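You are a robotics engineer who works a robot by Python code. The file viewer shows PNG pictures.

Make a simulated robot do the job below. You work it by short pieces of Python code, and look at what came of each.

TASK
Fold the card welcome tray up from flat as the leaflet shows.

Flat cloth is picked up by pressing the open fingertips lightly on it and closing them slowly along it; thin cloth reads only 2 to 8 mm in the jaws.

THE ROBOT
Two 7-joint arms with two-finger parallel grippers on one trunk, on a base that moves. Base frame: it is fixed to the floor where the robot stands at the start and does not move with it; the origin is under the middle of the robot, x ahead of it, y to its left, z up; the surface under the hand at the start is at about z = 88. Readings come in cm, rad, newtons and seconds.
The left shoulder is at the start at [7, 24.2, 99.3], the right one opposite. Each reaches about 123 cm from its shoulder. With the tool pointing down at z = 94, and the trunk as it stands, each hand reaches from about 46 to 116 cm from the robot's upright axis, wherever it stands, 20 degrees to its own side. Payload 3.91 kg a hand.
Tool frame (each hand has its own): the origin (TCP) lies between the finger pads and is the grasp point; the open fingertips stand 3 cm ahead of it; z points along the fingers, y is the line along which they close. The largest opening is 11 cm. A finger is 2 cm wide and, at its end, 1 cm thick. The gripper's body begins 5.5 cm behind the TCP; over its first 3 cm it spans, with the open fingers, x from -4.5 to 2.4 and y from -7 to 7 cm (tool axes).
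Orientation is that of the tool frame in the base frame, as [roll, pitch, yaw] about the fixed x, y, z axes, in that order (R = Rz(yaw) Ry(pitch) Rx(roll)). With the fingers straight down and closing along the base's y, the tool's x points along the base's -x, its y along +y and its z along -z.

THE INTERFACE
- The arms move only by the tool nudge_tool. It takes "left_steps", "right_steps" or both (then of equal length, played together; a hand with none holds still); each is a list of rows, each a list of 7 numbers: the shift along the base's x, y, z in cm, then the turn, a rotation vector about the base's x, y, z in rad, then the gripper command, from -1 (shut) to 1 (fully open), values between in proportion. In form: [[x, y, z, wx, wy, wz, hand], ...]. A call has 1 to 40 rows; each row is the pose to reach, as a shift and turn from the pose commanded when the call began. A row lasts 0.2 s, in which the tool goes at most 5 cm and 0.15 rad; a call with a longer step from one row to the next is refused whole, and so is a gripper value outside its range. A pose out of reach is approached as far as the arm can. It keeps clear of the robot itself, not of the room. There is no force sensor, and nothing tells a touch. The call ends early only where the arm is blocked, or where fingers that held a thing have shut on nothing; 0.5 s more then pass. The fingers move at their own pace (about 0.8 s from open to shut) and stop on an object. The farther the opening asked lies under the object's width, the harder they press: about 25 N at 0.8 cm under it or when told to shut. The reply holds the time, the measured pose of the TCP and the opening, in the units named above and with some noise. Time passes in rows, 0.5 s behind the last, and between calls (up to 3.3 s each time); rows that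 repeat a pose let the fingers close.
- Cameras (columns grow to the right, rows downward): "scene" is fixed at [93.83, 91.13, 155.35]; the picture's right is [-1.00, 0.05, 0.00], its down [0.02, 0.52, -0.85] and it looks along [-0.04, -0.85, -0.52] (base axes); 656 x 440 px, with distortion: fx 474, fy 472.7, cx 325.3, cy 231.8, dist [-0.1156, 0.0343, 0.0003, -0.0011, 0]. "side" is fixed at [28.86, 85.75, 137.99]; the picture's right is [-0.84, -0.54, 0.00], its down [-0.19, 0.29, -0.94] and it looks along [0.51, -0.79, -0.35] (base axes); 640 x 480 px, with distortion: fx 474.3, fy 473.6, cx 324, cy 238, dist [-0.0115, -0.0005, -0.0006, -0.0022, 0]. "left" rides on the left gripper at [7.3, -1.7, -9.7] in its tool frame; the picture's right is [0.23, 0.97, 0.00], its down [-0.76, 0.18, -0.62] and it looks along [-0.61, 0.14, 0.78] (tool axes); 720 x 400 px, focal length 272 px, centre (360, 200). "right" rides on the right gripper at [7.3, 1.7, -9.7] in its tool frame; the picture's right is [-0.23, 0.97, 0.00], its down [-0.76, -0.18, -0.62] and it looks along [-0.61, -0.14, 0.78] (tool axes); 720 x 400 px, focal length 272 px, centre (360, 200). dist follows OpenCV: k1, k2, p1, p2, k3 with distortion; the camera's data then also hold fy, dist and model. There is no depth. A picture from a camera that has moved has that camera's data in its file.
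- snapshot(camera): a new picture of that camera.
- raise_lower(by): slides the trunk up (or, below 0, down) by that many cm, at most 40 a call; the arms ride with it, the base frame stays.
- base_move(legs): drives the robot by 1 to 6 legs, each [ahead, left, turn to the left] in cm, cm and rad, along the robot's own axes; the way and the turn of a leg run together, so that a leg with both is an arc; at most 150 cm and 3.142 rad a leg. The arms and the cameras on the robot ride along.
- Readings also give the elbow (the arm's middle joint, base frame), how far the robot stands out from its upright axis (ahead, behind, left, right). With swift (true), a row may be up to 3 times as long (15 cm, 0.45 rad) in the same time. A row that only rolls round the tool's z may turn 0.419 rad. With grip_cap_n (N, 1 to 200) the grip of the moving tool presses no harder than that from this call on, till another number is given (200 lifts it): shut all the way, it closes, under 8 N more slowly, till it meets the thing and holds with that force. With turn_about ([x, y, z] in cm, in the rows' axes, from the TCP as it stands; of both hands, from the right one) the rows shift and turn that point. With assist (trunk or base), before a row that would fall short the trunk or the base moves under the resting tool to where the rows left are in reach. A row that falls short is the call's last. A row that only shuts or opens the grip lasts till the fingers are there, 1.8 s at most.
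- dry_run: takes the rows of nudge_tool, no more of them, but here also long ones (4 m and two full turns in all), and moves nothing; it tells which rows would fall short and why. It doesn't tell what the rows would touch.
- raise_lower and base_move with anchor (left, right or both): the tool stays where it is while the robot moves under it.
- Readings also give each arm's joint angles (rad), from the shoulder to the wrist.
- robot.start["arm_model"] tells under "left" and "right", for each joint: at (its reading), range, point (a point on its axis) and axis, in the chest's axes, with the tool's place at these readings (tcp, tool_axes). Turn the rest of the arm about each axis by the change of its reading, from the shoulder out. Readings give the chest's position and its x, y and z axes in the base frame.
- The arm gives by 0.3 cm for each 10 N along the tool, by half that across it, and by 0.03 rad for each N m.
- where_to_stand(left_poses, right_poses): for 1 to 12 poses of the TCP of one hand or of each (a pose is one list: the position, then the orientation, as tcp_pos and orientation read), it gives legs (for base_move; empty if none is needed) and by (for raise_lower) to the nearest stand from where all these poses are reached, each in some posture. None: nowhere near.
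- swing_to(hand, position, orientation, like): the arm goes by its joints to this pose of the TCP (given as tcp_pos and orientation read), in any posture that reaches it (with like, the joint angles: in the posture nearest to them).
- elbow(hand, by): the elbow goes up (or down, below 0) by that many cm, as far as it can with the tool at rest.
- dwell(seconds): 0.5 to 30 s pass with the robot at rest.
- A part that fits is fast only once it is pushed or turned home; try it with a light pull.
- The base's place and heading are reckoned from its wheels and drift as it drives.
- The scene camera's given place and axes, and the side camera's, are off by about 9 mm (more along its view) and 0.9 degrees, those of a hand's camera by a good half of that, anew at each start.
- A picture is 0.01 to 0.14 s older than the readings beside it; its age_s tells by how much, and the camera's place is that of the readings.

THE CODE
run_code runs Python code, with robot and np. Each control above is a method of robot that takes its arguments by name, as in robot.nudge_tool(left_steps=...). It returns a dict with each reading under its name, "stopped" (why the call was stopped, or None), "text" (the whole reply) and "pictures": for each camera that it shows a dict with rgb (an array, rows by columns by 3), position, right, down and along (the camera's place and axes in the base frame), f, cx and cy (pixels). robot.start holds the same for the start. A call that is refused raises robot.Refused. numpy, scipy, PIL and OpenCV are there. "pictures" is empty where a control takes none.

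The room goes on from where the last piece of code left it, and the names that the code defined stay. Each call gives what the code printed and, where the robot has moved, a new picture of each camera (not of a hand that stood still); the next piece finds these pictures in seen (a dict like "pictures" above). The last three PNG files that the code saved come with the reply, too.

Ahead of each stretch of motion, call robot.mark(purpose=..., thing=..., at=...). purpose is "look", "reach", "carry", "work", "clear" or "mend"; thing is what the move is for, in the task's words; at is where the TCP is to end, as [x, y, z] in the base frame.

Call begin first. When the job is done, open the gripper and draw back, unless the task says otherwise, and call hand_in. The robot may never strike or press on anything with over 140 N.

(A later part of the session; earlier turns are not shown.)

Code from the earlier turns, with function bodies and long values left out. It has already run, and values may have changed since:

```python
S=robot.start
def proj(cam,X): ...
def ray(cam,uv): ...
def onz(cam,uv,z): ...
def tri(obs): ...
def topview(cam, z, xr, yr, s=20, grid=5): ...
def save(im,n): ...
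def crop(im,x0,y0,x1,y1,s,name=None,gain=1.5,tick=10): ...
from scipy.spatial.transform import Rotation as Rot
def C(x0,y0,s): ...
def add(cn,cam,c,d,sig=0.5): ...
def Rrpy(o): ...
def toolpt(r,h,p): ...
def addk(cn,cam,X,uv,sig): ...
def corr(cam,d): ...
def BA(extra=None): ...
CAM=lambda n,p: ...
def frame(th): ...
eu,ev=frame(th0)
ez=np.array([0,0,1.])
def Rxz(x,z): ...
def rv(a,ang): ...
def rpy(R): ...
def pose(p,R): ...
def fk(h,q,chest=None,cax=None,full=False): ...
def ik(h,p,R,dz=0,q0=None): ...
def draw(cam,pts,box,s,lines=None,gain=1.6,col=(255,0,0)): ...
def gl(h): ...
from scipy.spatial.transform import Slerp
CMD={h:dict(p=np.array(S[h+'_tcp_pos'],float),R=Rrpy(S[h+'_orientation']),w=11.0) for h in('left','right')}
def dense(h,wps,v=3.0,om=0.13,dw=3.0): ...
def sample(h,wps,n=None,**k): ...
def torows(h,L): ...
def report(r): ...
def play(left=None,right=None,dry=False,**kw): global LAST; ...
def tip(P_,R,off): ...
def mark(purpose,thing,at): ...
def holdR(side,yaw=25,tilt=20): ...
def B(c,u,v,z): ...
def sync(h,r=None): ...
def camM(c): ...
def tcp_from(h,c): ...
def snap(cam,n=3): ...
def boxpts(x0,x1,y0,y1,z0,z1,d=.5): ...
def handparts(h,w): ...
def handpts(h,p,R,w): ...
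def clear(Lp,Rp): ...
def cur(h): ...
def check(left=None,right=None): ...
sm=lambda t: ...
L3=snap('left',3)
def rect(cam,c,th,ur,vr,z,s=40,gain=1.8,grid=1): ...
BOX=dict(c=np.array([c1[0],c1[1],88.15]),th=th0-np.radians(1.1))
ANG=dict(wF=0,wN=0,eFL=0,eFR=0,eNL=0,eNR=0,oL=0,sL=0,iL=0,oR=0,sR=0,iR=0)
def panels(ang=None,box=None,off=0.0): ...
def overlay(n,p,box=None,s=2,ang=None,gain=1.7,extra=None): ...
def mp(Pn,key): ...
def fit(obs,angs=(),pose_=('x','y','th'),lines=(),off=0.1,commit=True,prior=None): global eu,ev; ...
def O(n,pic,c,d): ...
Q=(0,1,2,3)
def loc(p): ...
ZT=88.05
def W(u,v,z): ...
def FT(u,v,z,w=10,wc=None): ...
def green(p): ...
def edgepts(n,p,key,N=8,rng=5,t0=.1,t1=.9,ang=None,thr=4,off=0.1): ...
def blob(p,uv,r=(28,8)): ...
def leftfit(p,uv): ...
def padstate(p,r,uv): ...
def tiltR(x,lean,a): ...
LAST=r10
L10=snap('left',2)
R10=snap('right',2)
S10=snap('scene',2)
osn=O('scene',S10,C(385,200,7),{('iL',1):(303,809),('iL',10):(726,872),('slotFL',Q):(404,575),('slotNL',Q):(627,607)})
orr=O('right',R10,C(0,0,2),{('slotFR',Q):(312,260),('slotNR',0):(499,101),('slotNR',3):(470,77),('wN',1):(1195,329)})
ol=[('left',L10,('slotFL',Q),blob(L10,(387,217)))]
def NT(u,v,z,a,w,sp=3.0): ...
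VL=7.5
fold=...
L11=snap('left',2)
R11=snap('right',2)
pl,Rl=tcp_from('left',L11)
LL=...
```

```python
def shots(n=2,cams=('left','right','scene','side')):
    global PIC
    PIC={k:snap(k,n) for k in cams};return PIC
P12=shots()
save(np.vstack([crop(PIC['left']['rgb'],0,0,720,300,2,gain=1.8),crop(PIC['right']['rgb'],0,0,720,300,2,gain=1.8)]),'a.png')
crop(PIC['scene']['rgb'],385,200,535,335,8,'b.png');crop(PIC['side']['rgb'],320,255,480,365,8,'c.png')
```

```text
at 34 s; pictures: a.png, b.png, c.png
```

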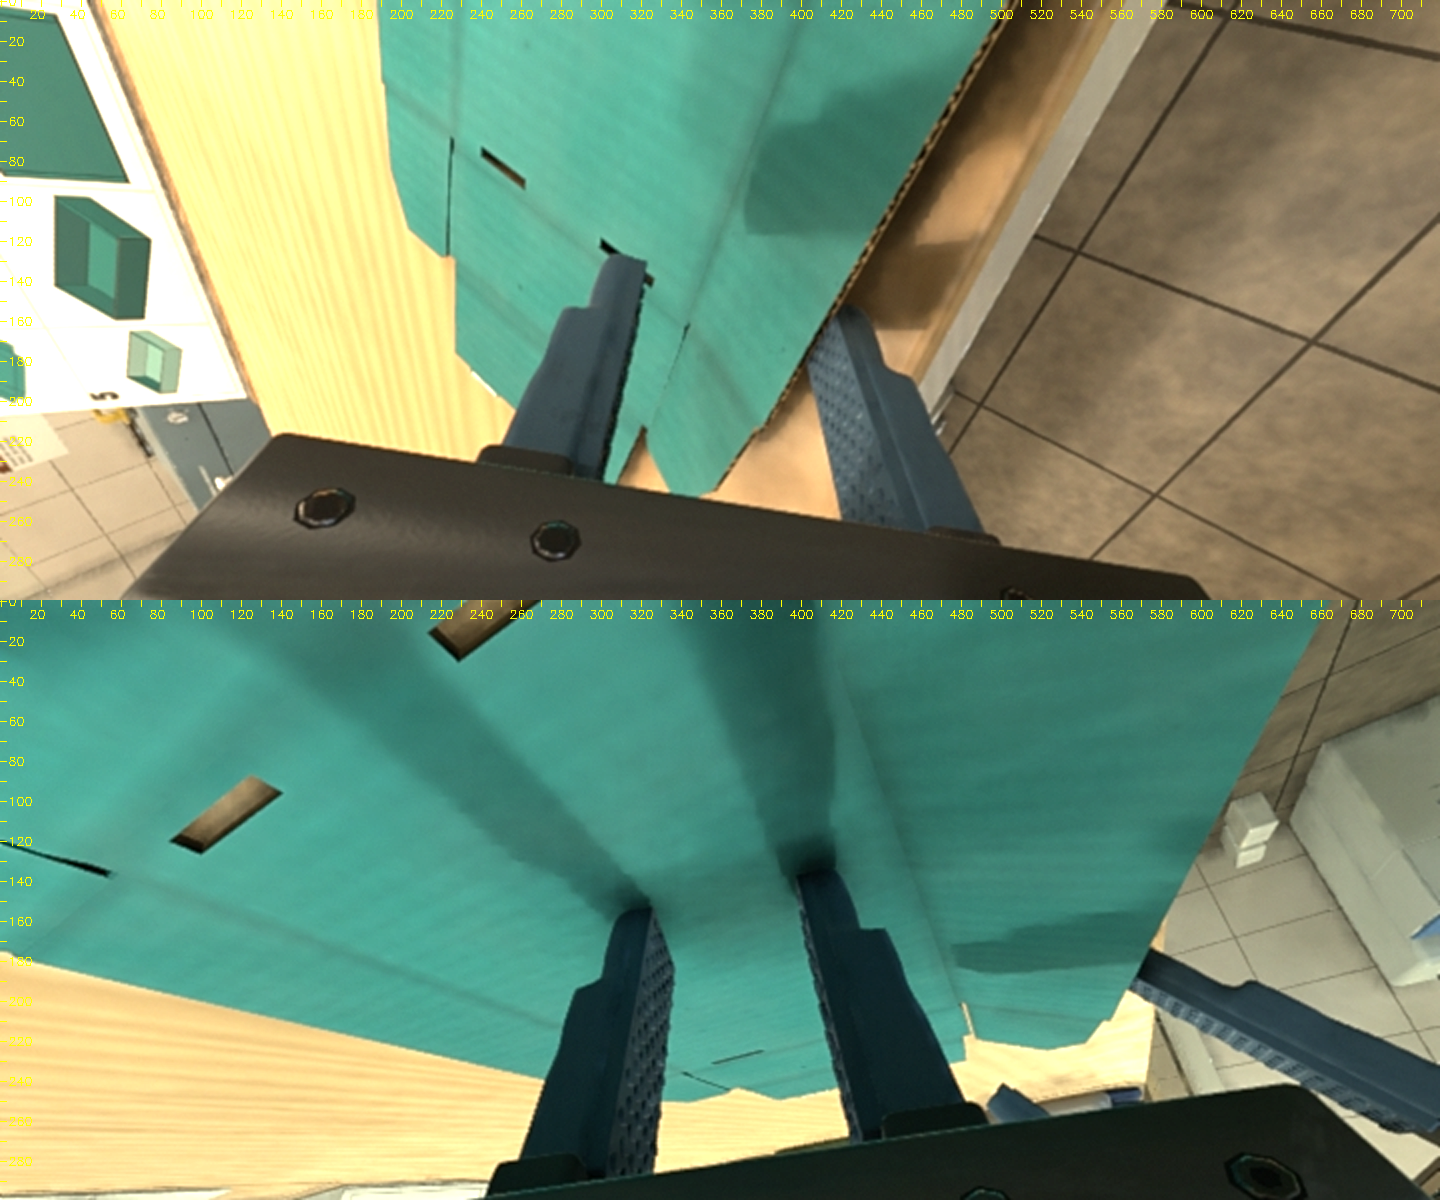

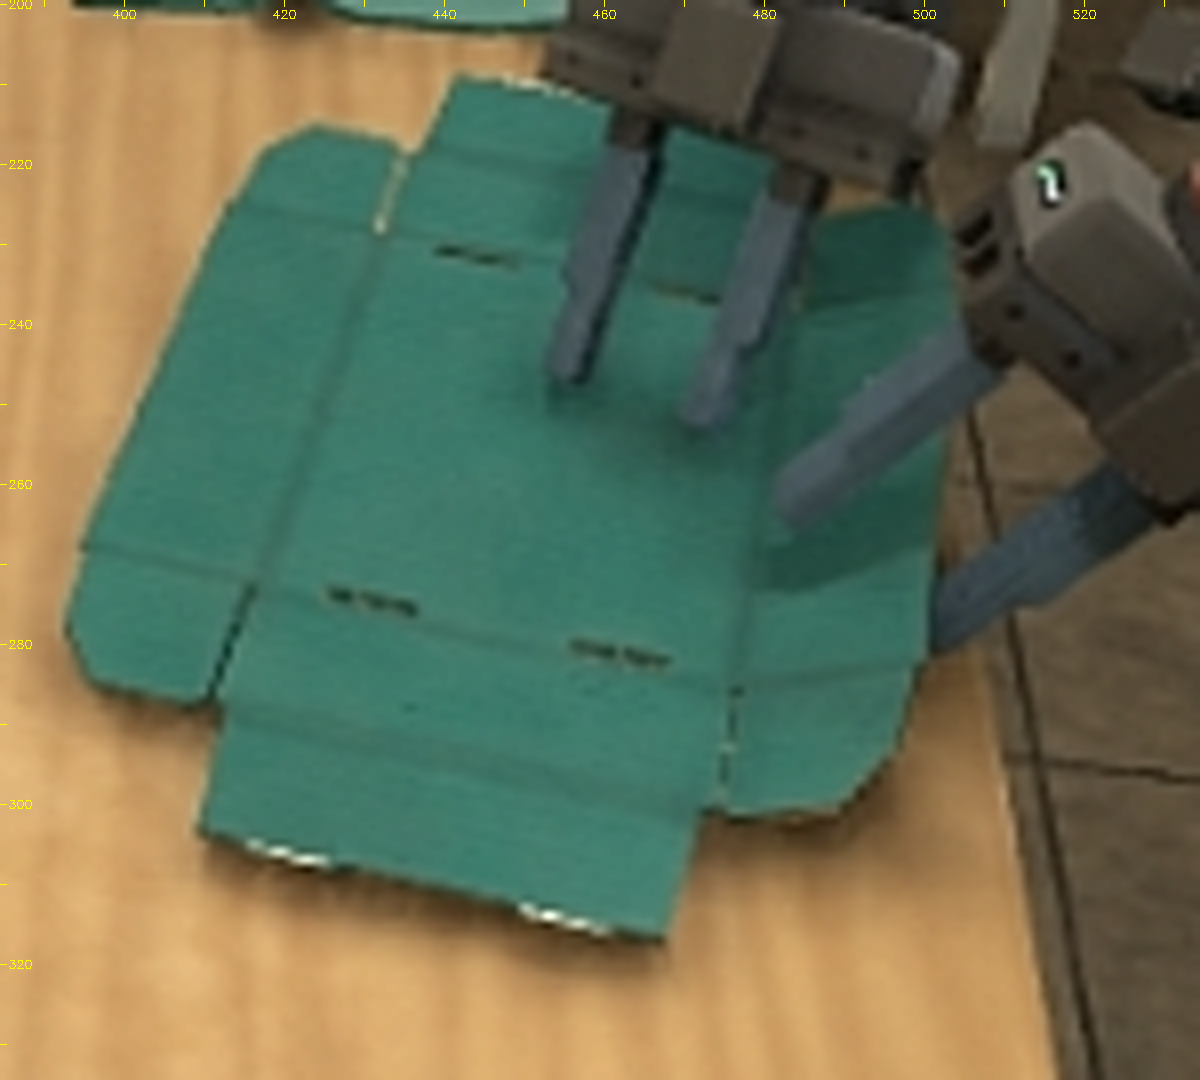

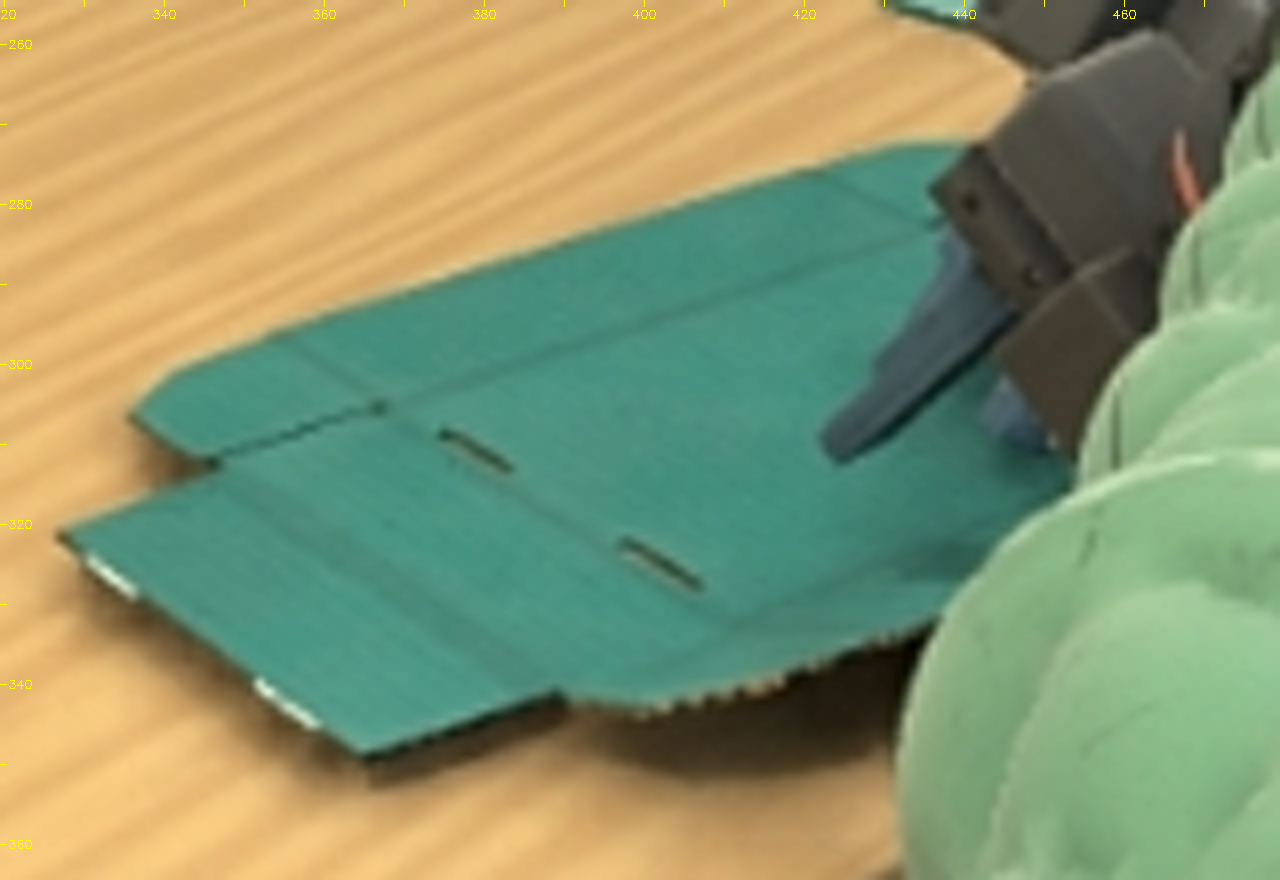

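```python
osn=O('scene',PIC['scene'],C(385,200,8),{('iL',1):(194,830),('iL',10):(665,937),('slotFL',Q):(373,602),('slotNL',Q):(619,654),('slotFR',Q):(477,257),('wF',1):(78,546),('wF',2):(227,203),('wN',1):(925,659),('iR',1):(455,76),('eFL',3):(90,680),('eNL',3):(838,811)})
osd=O('side',PIC['side'],C(320,255,8),{('iL',1):(55,534),('iL',10):(363,754),('slotFL',Q):(476,451),('slotNL',Q):(662,565),('eFL',3):(127,414)})
orr=O('right',PIC['right'],C(0,0,2),{('slotFR',Q):(227,214),('slotNR',0):(459,63),('slotNR',3):(428,33),('wN',1):(1111,420),('wF',2):(12,356)})
ol=O('left',PIC['left'],C(0,0,2),{('slotFL',Q):(503,168),('iL',1):(455,352),('wN',1):(761,428),('eFL',3):(409,228)})
fit(osn+osd+orr+ol,angs=('wN','oL','oR','wF'),pose_=('x','y','z','th','ru','rv'),lines=O('left',PIC['left'],C(0,0,2),[(('wN',1,2),(1004,2))]))
Pn=panels()
for k in('base','wN','wF','iL','eFL'): print(k,(Pn[k][:,2]-ZT-.1).round(2))
pl,Rl=tcp_from('left',PIC['left']);print(loc(pl+Rl@[0,2.3,3]))
pr,Rr=tcp_from('right',PIC['right']);print(loc(pr+Rr@[1,-2.2,3]),loc(pr+Rr@[1,2.2,3]))
```

```text
c [60.073 -2.206 88.422] th -22.67 {'ru': np.float64(1.4), 'rv': np.float64(0.4)} {'wN': 22.8, 'oL': 0.0, 'oR': 1.4, 'wF': 1.5} res [ 0.4  1.1 -0.2  0.5 -0.3  0.6  0.1  0.4  0.5 -0.4  0.5  0.4  0.4 -0.3 -0.3  1.   0.4  0.  -0.2  1.4  0.6 -0.4  0.2 -0.2 -0.8 -0.6 -0.3  0.1 -0.9
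 -0.6 -0.3  0.2 -1.5  0.2 -0.5 -0.7 -0.3 -0.2 -1.1  0.3  0.1  0.2 -0.3  1.4 -0.   0.9 -1.   2.9 -0.6  1.3 -1.6]
base [ 0.48 -0.04  0.06  0.58  0.48]
wN [0.57 2.63 2.13 0.07]
wF [ 0.47  0.57  0.07 -0.03]
iL [0.63 0.75 0.76 0.77 0.79 0.78 0.81 0.82 0.84 0.83 0.84 0.72]
eFL [0.48 0.62 0.63 0.69 0.65 0.57]
[-11.24   7.08   1.9 ]
[-0.46 -3.75  0.47] [-4.68 -2.5   0.47]
at 34 s; pictures: none, as the robot has not moved
```

```python
hold=(CMD['right']['p']-0.55*ez,CMD['right']['R'],3.5)
LR=sample('right',[hold],n=2)
def NTy(u,v,z,a,w,yaw):
    R=rv(ez,yaw)@tiltR(-ev,-eu,a);return (tip(W(u,v,z),R,(0,w/2,3)),R,w)
print(loc(CMD['left']['p']+CMD['left']['R']@[0,2.25,3]))
VL=7.1
LL=[NTy(*a) for a in[(-10.9,VL,2.05,38,4.5,6),(-10.6,VL,2.05,40,4.5,4),(-10.25,VL,2.3,42,4.2,2),(-9.85,VL,2.55,44,3.7,0),(-9.4,VL,2.5,45,3.1,0),(-8.9,VL,2.15,45,2.5,0),(-8.4,VL,1.7,45,2.0,0)]]
check(LL,LR)
mark('work','near long wall of the tray',LL[-1][0])
r13=play(LL,LR)
def show(ang=None,names=('left','right','scene','side'),n=2,new=True,sb=(370,190,540,345),db=(310,235,490,375)):
    if new: shots(n)
    save(np.vstack([overlay(h,PIC[h],(0,0,720,300),2,ang,gain=1.6) for h in('left','right')]),'a.png')
    a=overlay('scene',PIC['scene'],sb,5,ang);b=overlay('side',PIC['side'],db,5,ang)
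    H=max(a.shape[0],b.shape[0]);pad=lambda m:np.pad(m,((0,H-m.shape[0]),(0,0),(0,0)))
    save(np.hstack([pad(a),pad(b)]),'b.png')
BOX['ru']=0;BOX['rv']=0;BOX['c'][2]=88.15;ANG.update(wN=45,oL=0,oR=0,wF=0)
show()
```

```text
[-11.14   7.18   2.15]
hand gap [3.9 4.4 4.9 5.4 5.2 4.7 4.2]
lowest [np.float64(1.01), np.float64(-0.87)]
left [53.63, 8.14, 92.59] err(u,v,z) [-0.12 -0.04  0.01] rot [ 0.005 -0.003 -0.003] w 2.06 q [ 1.56  0.83 -1.66  2.25 -2.38  1.14 -0.35] elb [ 29.  62. 111.]
right [56.02, -4.42, 91.4] err(u,v,z) [0.12 0.12 1.12] rot [ 0.015 -0.01  -0.   ] w 3.43 q [ 1.56  0.76 -1.62  2.06 -1.86  1.03 -2.66] elb [ 32. -59. 111.]
t 35.9 stopped None
at 36 s; pictures: scene, left, side, a.png, b.png
```

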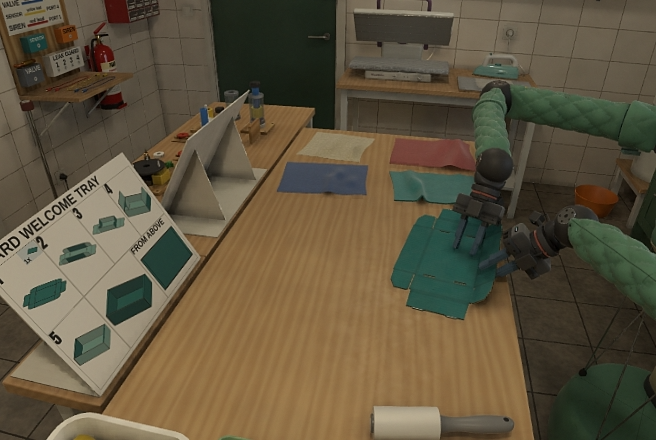

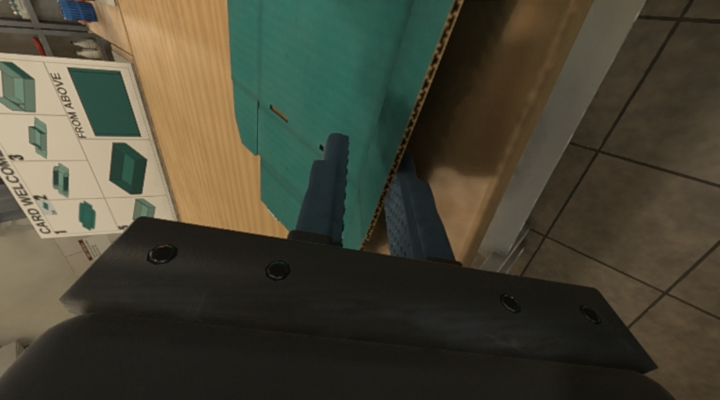

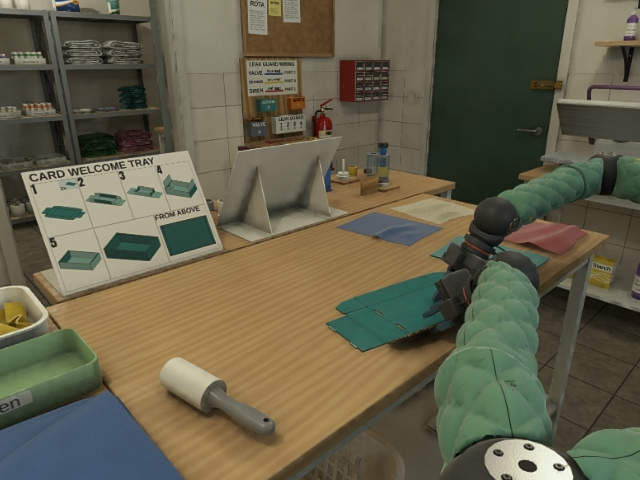

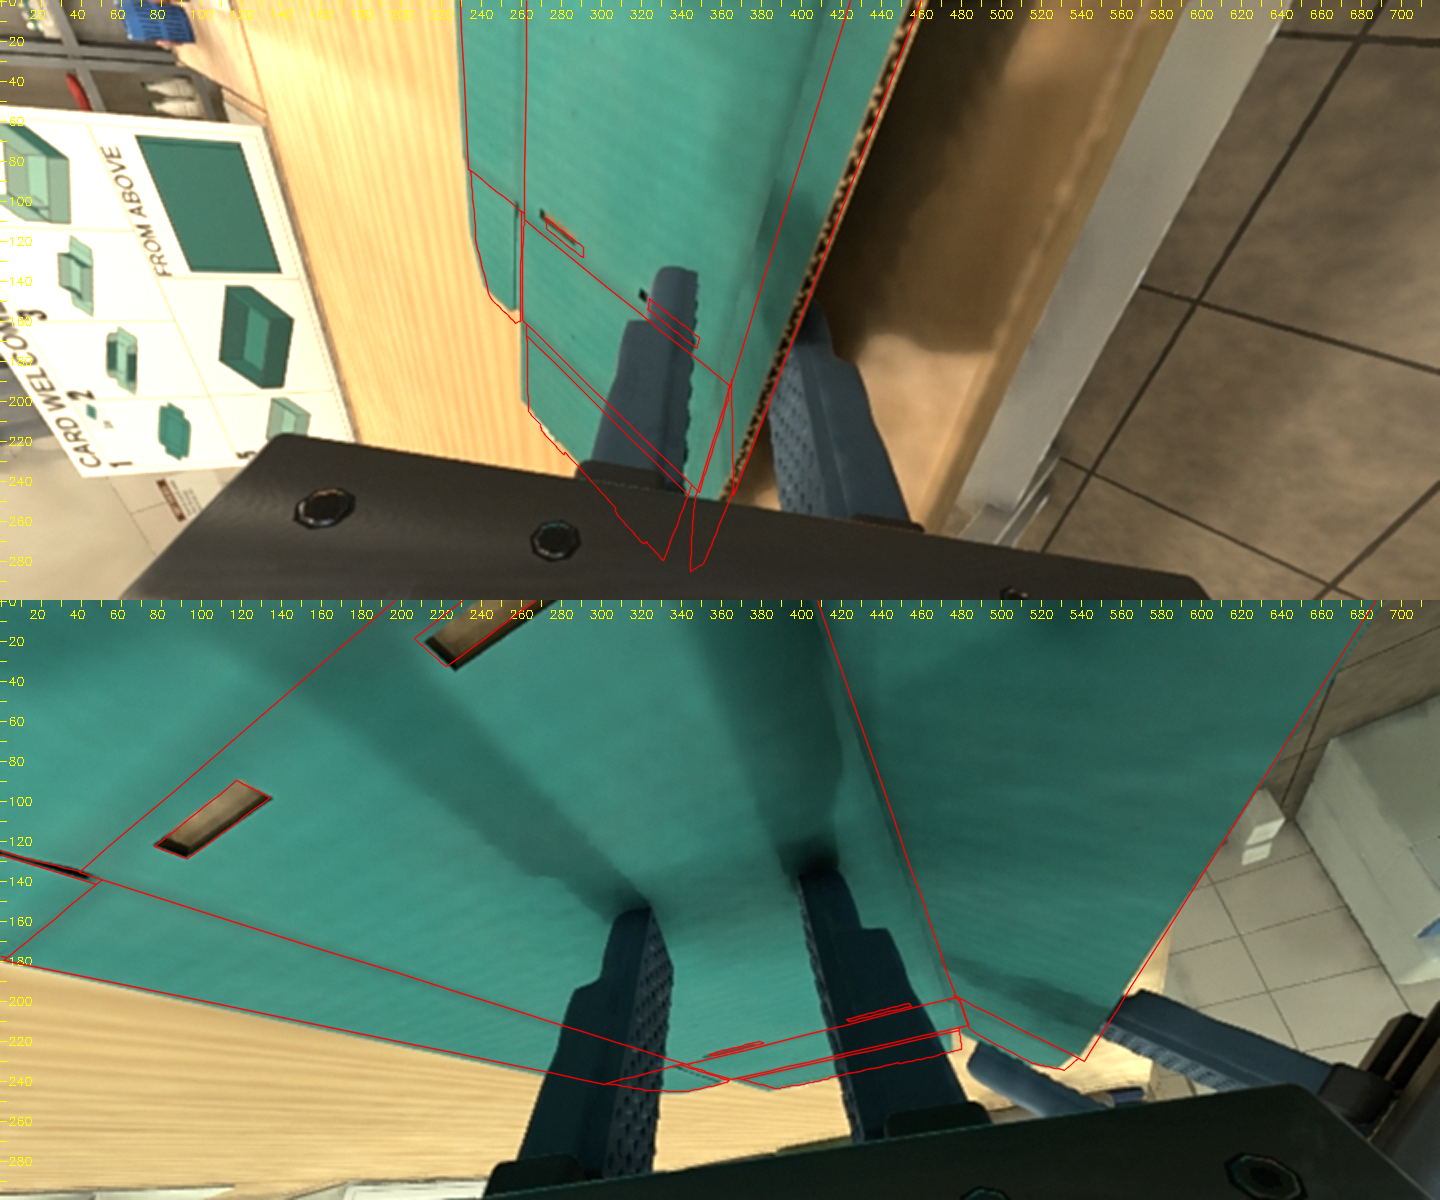

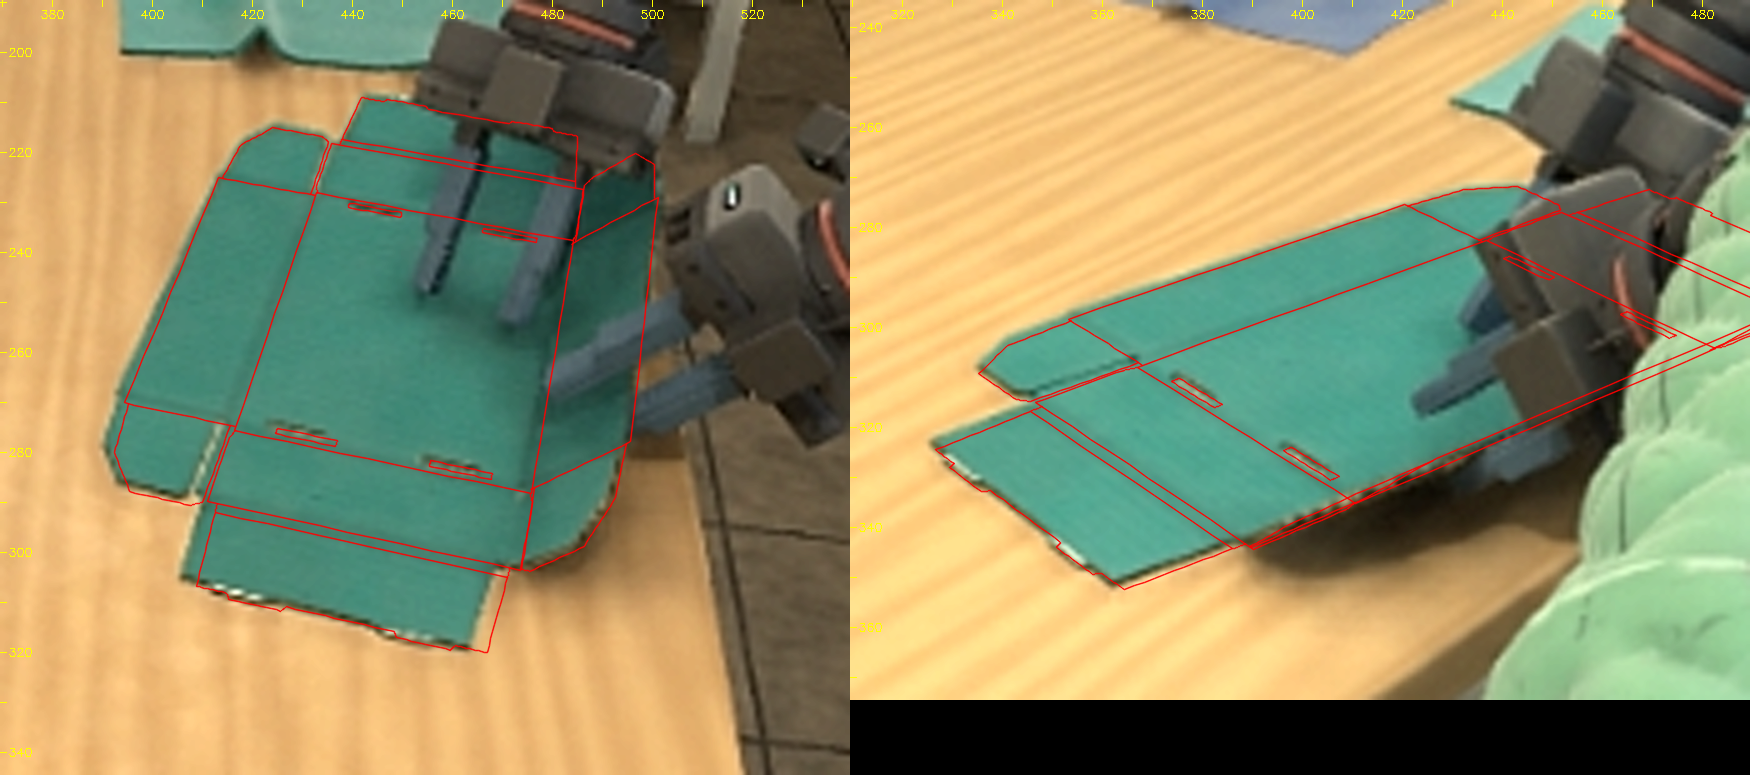

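```python
cs=C(370,190,5)
osn=O('scene',PIC['scene'],cs,{('iL',1):(179,575),('iL',10):(469,645),('slotFL',Q):(300,430),('slotNL',Q):(453,464),('iR',1):(363,96)})
orr=O('right',PIC['right'],C(0,0,2),{('slotFR',Q):(211,220),('slotNR',0):(455,72),('slotNR',3):(423,42)})
ol=O('left',PIC['left'],C(0,0,2),{('slotFL',Q):(558,228)})
ll=O('left',PIC['left'],C(0,0,2),[(('wN',1,2),(906,2)),(('wN',1,2),(720,498))])+O('right',PIC['right'],C(0,0,2),[(('wN',1,2),(1366,2)),(('wN',1,2),(1122,396))])
fit(osn+orr+ol,angs=('wN',),lines=ll)
pl,Rl=tcp_from('left',PIC['left']);print(loc(pl+Rl@[1,1.03,3]),loc(pl+Rl@[-1,1.03,3]))
def ik2(h,p,R,q0=None):
    d=np.array(LAST['chest position'])-S['chest position']
    q,m,e=ik(h,np.array(p)-[d[0],d[1],0]-[.75,0,-.55],R,d[2],LAST[h+'_joint angles'] if q0 is None else q0);return q.round(2),round(m,2),(e+[d[0],d[1],0]).round()
c2=np.array([61,2.5,88.15]);th2=np.radians(-14);u2,v2=frame(th2)
for beta,ta in((45,45),(50,35),(55,30),(60,30),(60,20)):
    b=np.radians(beta);d=u2*np.cos(b)+ez*np.sin(b);cn=c2-6.7*u2
    R=tiltR(v2,u2,ta);print(beta,ta,'R',ik2('right',tip(cn+d*15.9-7*v2,R,(0,0,3)),R,[1.5,.6,-1.5,1.7,-1.4,1.6,-.2]))
    R=tiltR(-v2,-u2,beta+3);print('   L',ik2('left',tip(cn+7*v2,R,(0,0,5.4)),R))
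```

```text
c [60.268 -2.24  88.15 ] th -23.93 {'ru': np.float64(0.0), 'rv': np.float64(0.0)} {'wN': 44.9} res [ 0.5  1.9  0.1  2.1 -1.   1.5 -0.8  1.7  1.   0.4 -0.8  0.3 -0.5 -0.4 -0.   0.3  0.2  1.5 -0.4  0.8 -1.2  1.3]
[-8.7   5.79  1.6 ] [-8.73  7.79  1.61]
45 45 R (array([ 1.91,  0.34, -2.11,  1.23, -0.47,  1.77, -0.61]), np.float64(0.24), array([ 40., -39., 127.]))
   L (array([ 1.59,  0.88, -1.74,  2.31, -2.5 ,  1.21, -0.17]), np.float64(0.2), array([ 27.,  64., 111.]))
50 35 R (array([ 1.95,  0.4 , -2.05,  1.35, -0.62,  1.66, -0.54]), np.float64(0.35), array([ 38., -42., 129.]))
   L (array([ 1.52,  0.9 , -1.7 ,  2.33, -2.63,  1.22, -0.14]), np.float64(0.18), array([ 27.,  64., 109.]))
55 30 R (array([ 1.97,  0.42, -2.02,  1.43, -0.7 ,  1.61, -0.49]), np.float64(0.4), array([ 38., -43., 129.]))
   L (array([ 1.38,  0.91, -1.6 ,  2.35, -2.77,  1.24, -0.16]), np.float64(0.09), array([ 26.,  65., 105.]))
60 30 R (array([ 1.98,  0.43, -2.01,  1.46, -0.69,  1.6 , -0.47]), np.float64(0.41), array([ 37., -44., 130.]))
   L (array([ 1.16,  0.91, -1.4 ,  2.36, -2.9 ,  1.26, -0.25]), np.float64(-0.04), array([23., 65., 98.]))
60 20 R (array([ 1.99,  0.47, -1.96,  1.54, -0.86,  1.53, -0.39]), np.float64(0.48), array([ 36., -45., 130.]))
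   L (array([ 1.16,  0.91, -1.4 ,  2.36, -2.9 ,  1.26, -0.25]), np.float64(-0.04), array([23., 65., 98.]))
at 36 s; pictures: none, as the robot has not moved
```

```python
RL=tiltR(-ev,-eu,45);nrm=(eu+ez)/2**.5
pp=CMD['left']['p']-0.8*nrm
LL=[(CMD['left']['p']-0.4*nrm,RL,1.25),(pp,RL,0),(pp,RL,0)]
mark('reach','near long wall of the tray',pp)
r14=play(LL,grip_cap_n=200)
show()
pl,Rl=tcp_from('left',PIC['left']);print(loc(pl+Rl@[0,0,3]),loc(pl+Rl@[0,0,5.45]))
```

```text
left [53.24, 8.22, 92.05] err(u,v,z) [ 0.06 -0.12  0.04] rot [ 0.007 -0.017  0.002] w 0.24 q [ 1.55  0.85 -1.67  2.26 -2.41  1.12 -0.36] elb [ 29.  62. 110.]
right [56.0, -4.43, 91.39] err(u,v,z) [0.1  0.1  1.11] rot [ 0.016 -0.008  0.003] w 3.43 q [ 1.56  0.76 -1.62  2.06 -1.86  1.03 -2.66] elb [ 32. -59. 111.]
t 37.0 stopped None
[-8.59  6.83  1.87] [-6.83  6.84  0.16]
at 37 s; pictures: scene, left, side, a.png, b.png
```

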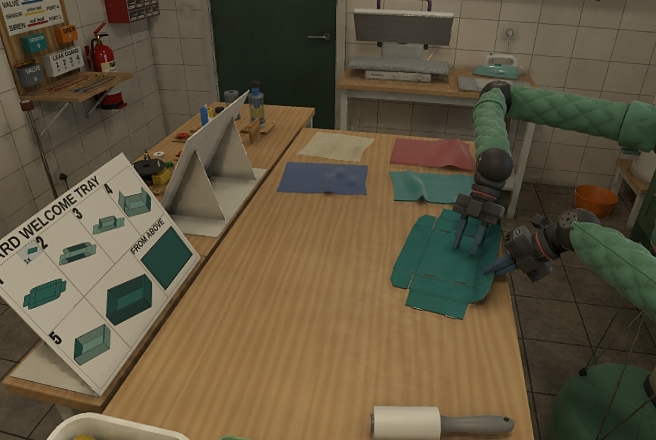

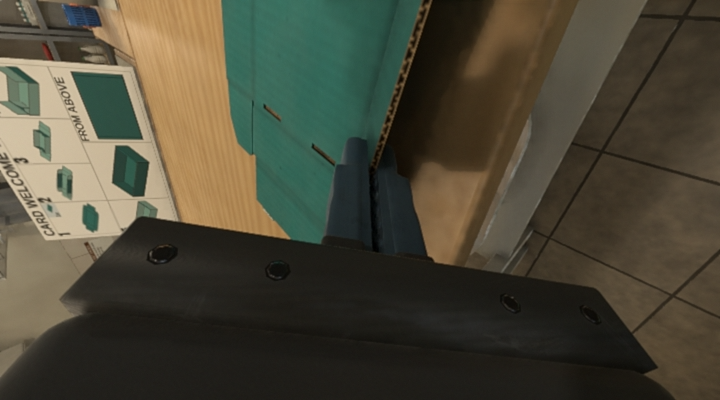

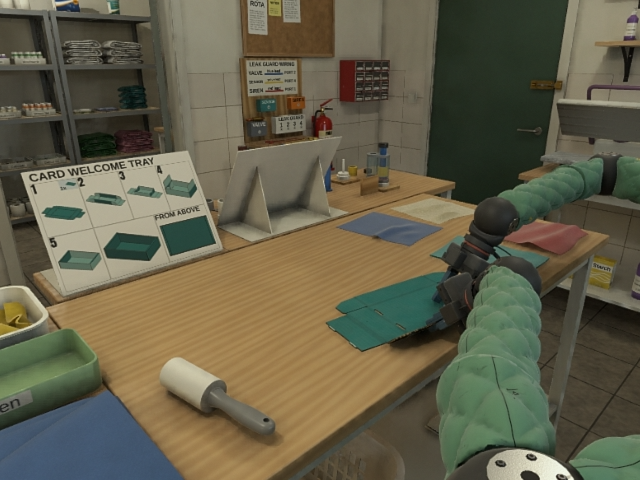

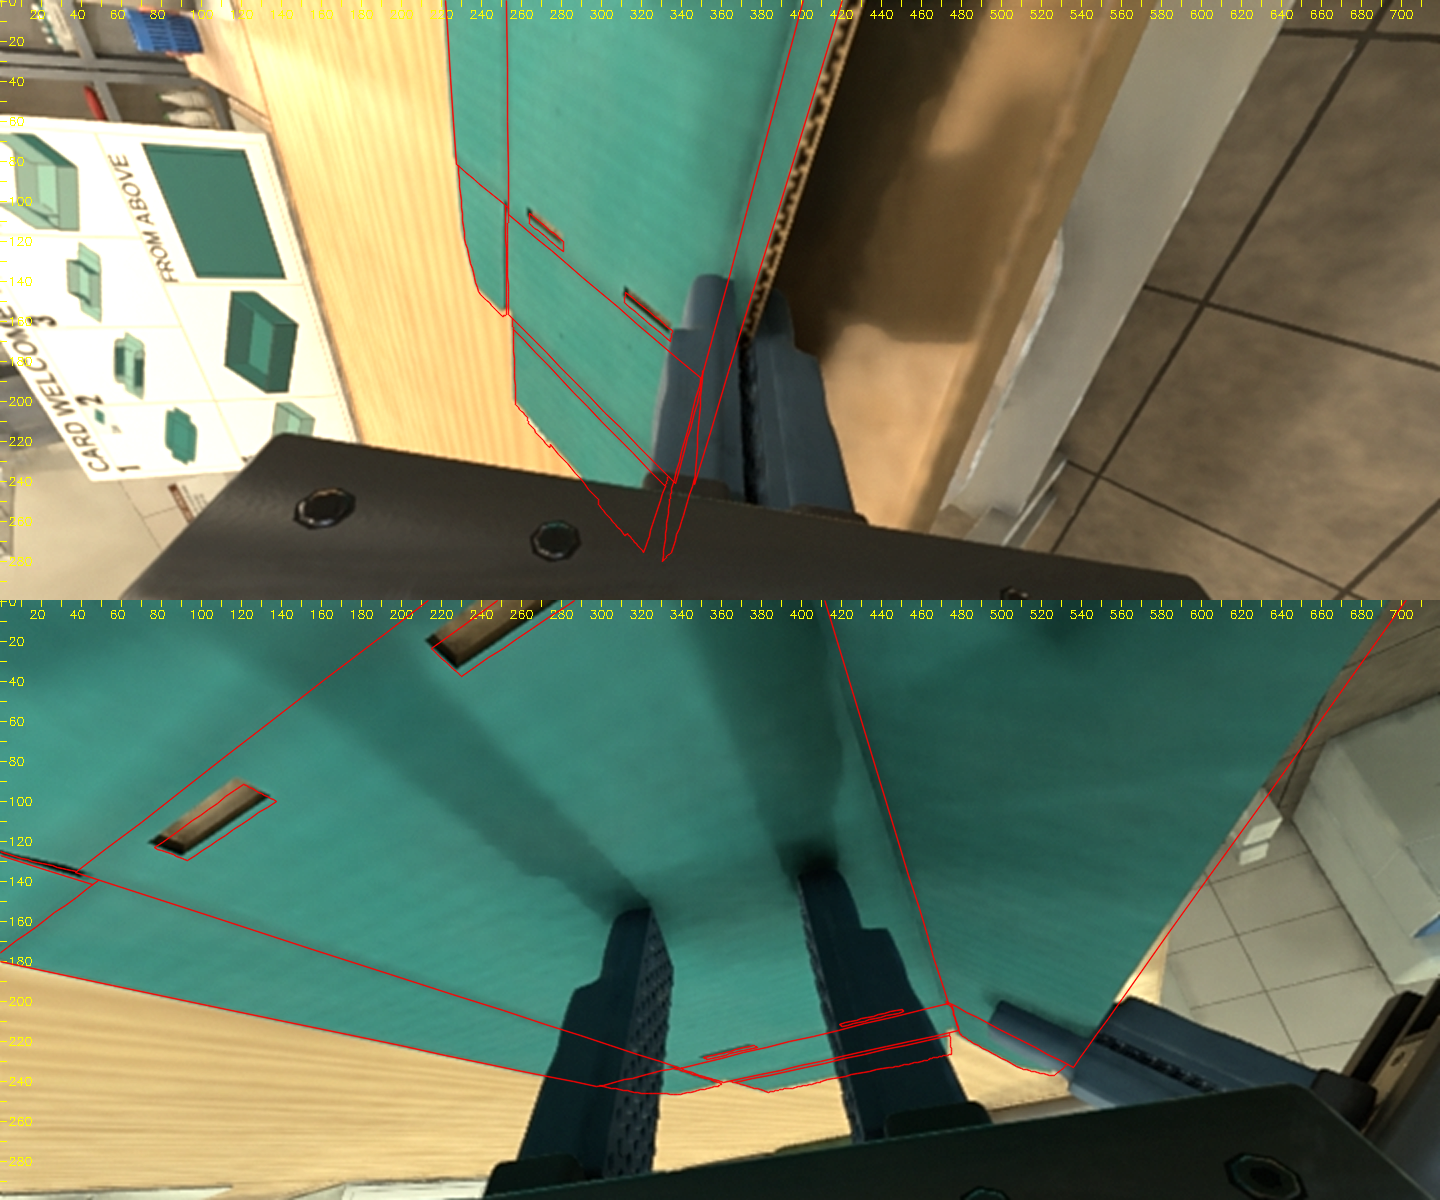

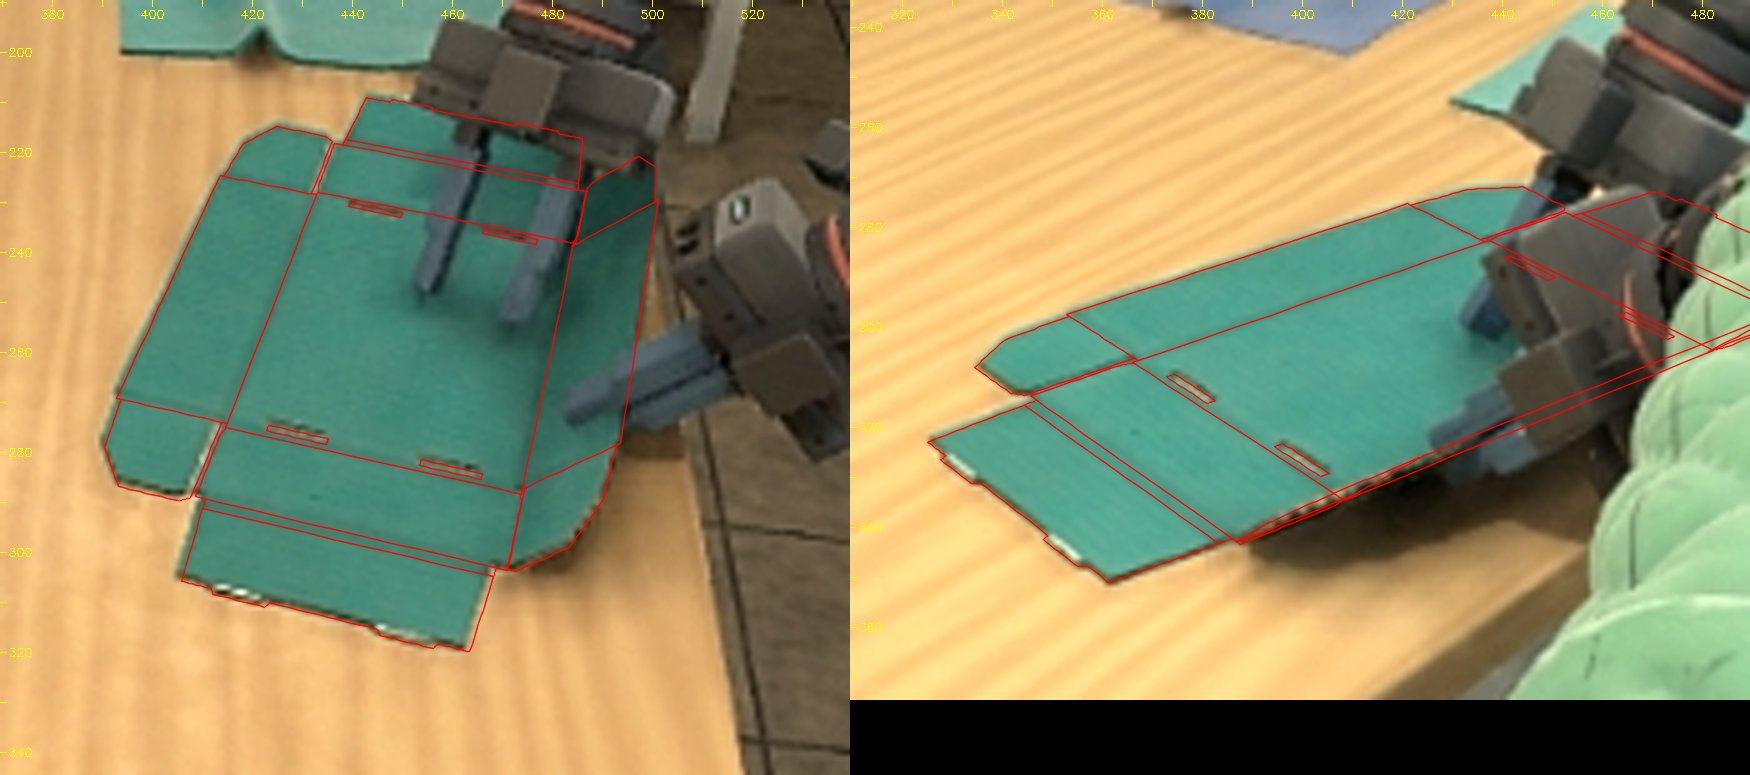

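```python
CRL=np.array([0,0,5.55])
cn0=CMD['left']['p']+CMD['left']['R']@CRL;print(loc(cn0))
cn0[2]=ZT+0.14
def Lpose(cn,th,a):
    u,v=frame(th);R=tiltR(-v,-u,a);return (tip(cn,R,CRL),R,0)
thA=BOX['th']
LLa=[cur('left')]*2+[Lpose(cn0,thA,a) for a in np.linspace(45,-22,13)[1:]]
cn2=c2-6.7*u2+6.85*v2;cn2[2]=ZT+0.6
n2=14
LLb=[Lpose(cn0+(cn2-cn0)*np.array([sm(s),sm(s),min(1,s*3)]),thA+(th2-thA)*sm(s),-22+68*s) for s in np.linspace(0,1,n2+1)[1:]]
d45=(u2+ez)/2**.5
RG=tiltR(v2,u2,42)
pre=tip(cn2-13.9*v2+d45*23.5,RG,(0,0,3))
p0=CMD['right']['p'];R0=CMD['right']['R']
Rm=tiltR(rv(ez,-10)@-u2,u2,10)
LRa=sample('right',[(p0+2.5*ez,R0,3.5,1.3),(p0+8*ez-3*ev+2*eu,Slerp([0,1],Rot.from_matrix([R0,Rm]))(.25).as_matrix(),3.5),(W(7,-10,17),Rm,4)],n=len(LLa))
sv=dict(CMD['right']);CMD['right']=dict(p=LRa[-1][0],R=LRa[-1][1],w=4)
LRb=sample('right',[(pre,RG,4)],n=n2);CMD['right']=sv
check(LLa+LLb,LRa+LRb)
def steps(h,L):
    L=[cur(h)]+list(L);return max(np.linalg.norm(b[0]-a[0]) for a,b in zip(L,L[1:])),max(np.linalg.norm(Rot.from_matrix(b[1]@a[1].T).as_rotvec()) for a,b in zip(L,L[1:]))
print(steps('left',LLa+LLb),steps('right',LRa+LRb))
play(LLa+LLb,LRa+LRb,dry=True)
```

```text
[-6.8   6.83  0.04]
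hand gap [ 4.7  4.7  4.3  3.9  3.6  3.3  2.9  2.5  2.1  1.9  2.5  3.6  4.3  4.2  5.3  5.3  5.3  6.8  9.3 12.1 13.9 15.  16.2 17.6 18.7 19.5 20.3 21.2]
lowest [np.float64(1.16), np.float64(0.35)]
(np.float64(0.7673791602478907), np.float64(0.09744754990301682)) (np.float64(2.1998752289329215), np.float64(0.12242312880985083))
28 rows; every row is in reach
at 37 s; pictures: scene, side
```

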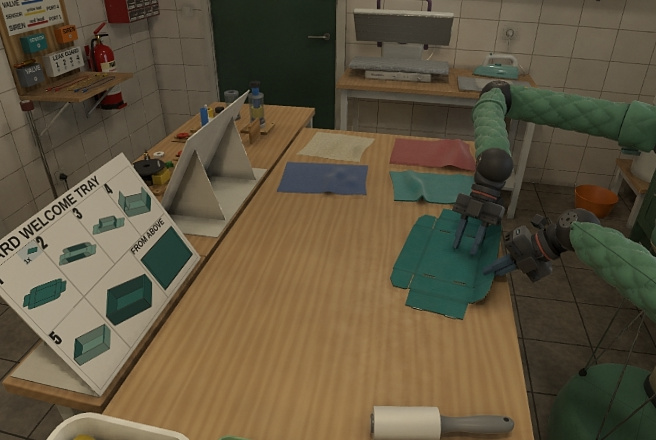

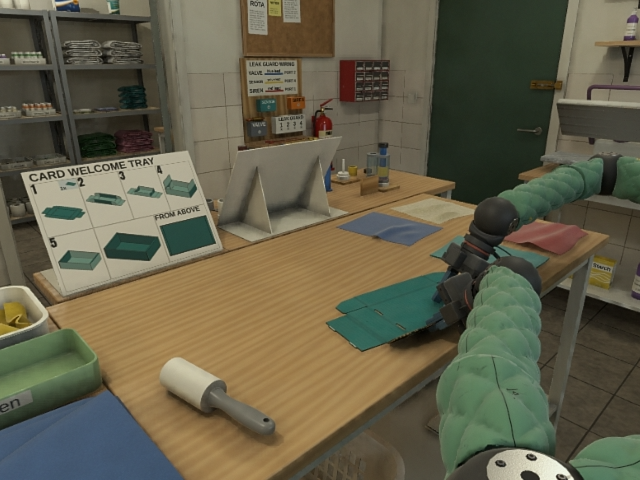

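```python
LRa=sample('right',[(p0+2.5*ez,R0,3.5,1.6),(p0+8*ez-5*ev+2*eu,Slerp([0,1],Rot.from_matrix([R0,Rm]))(.2).as_matrix(),3.5),(W(8,-12,17),Rm,4)],n=len(LLa))
check(LLa,LRa);print(steps('right',LRa))
mark('work','near long wall of the tray',LLa[-1][0])
r15=play(LLa,LRa)
ANG['wN']=112;show()
```

```text
hand gap [4.7 5.1 5.1 5.4 5.5 5.3 5.  4.6 4.1 3.8 3.9 4.6 5.7 6.4]
lowest [np.float64(1.16), np.float64(0.63)]
(np.float64(2.8150848399467727), np.float64(0.12198700973102718))
left [58.72, 5.88, 93.4] err(u,v,z) [ 0.01 -0.04  0.06] rot [ 0.001 -0.     0.001] w 0.24 q [ 1.68  0.49 -1.71  1.63 -1.24  1.76 -0.84] elb [ 39.  47. 116.]
right [62.68, -16.6, 105.54] err(u,v,z) [ 0.03 -0.15  0.49] rot [ 0.002 -0.009  0.007] w 4.06 q [ 1.79  0.7  -1.62  1.66 -1.25  1.7  -1.75] elb [ 33. -56. 121.]
t 40.2 stopped None
at 40 s; pictures: scene, right, left, side, a.png, b.png
```

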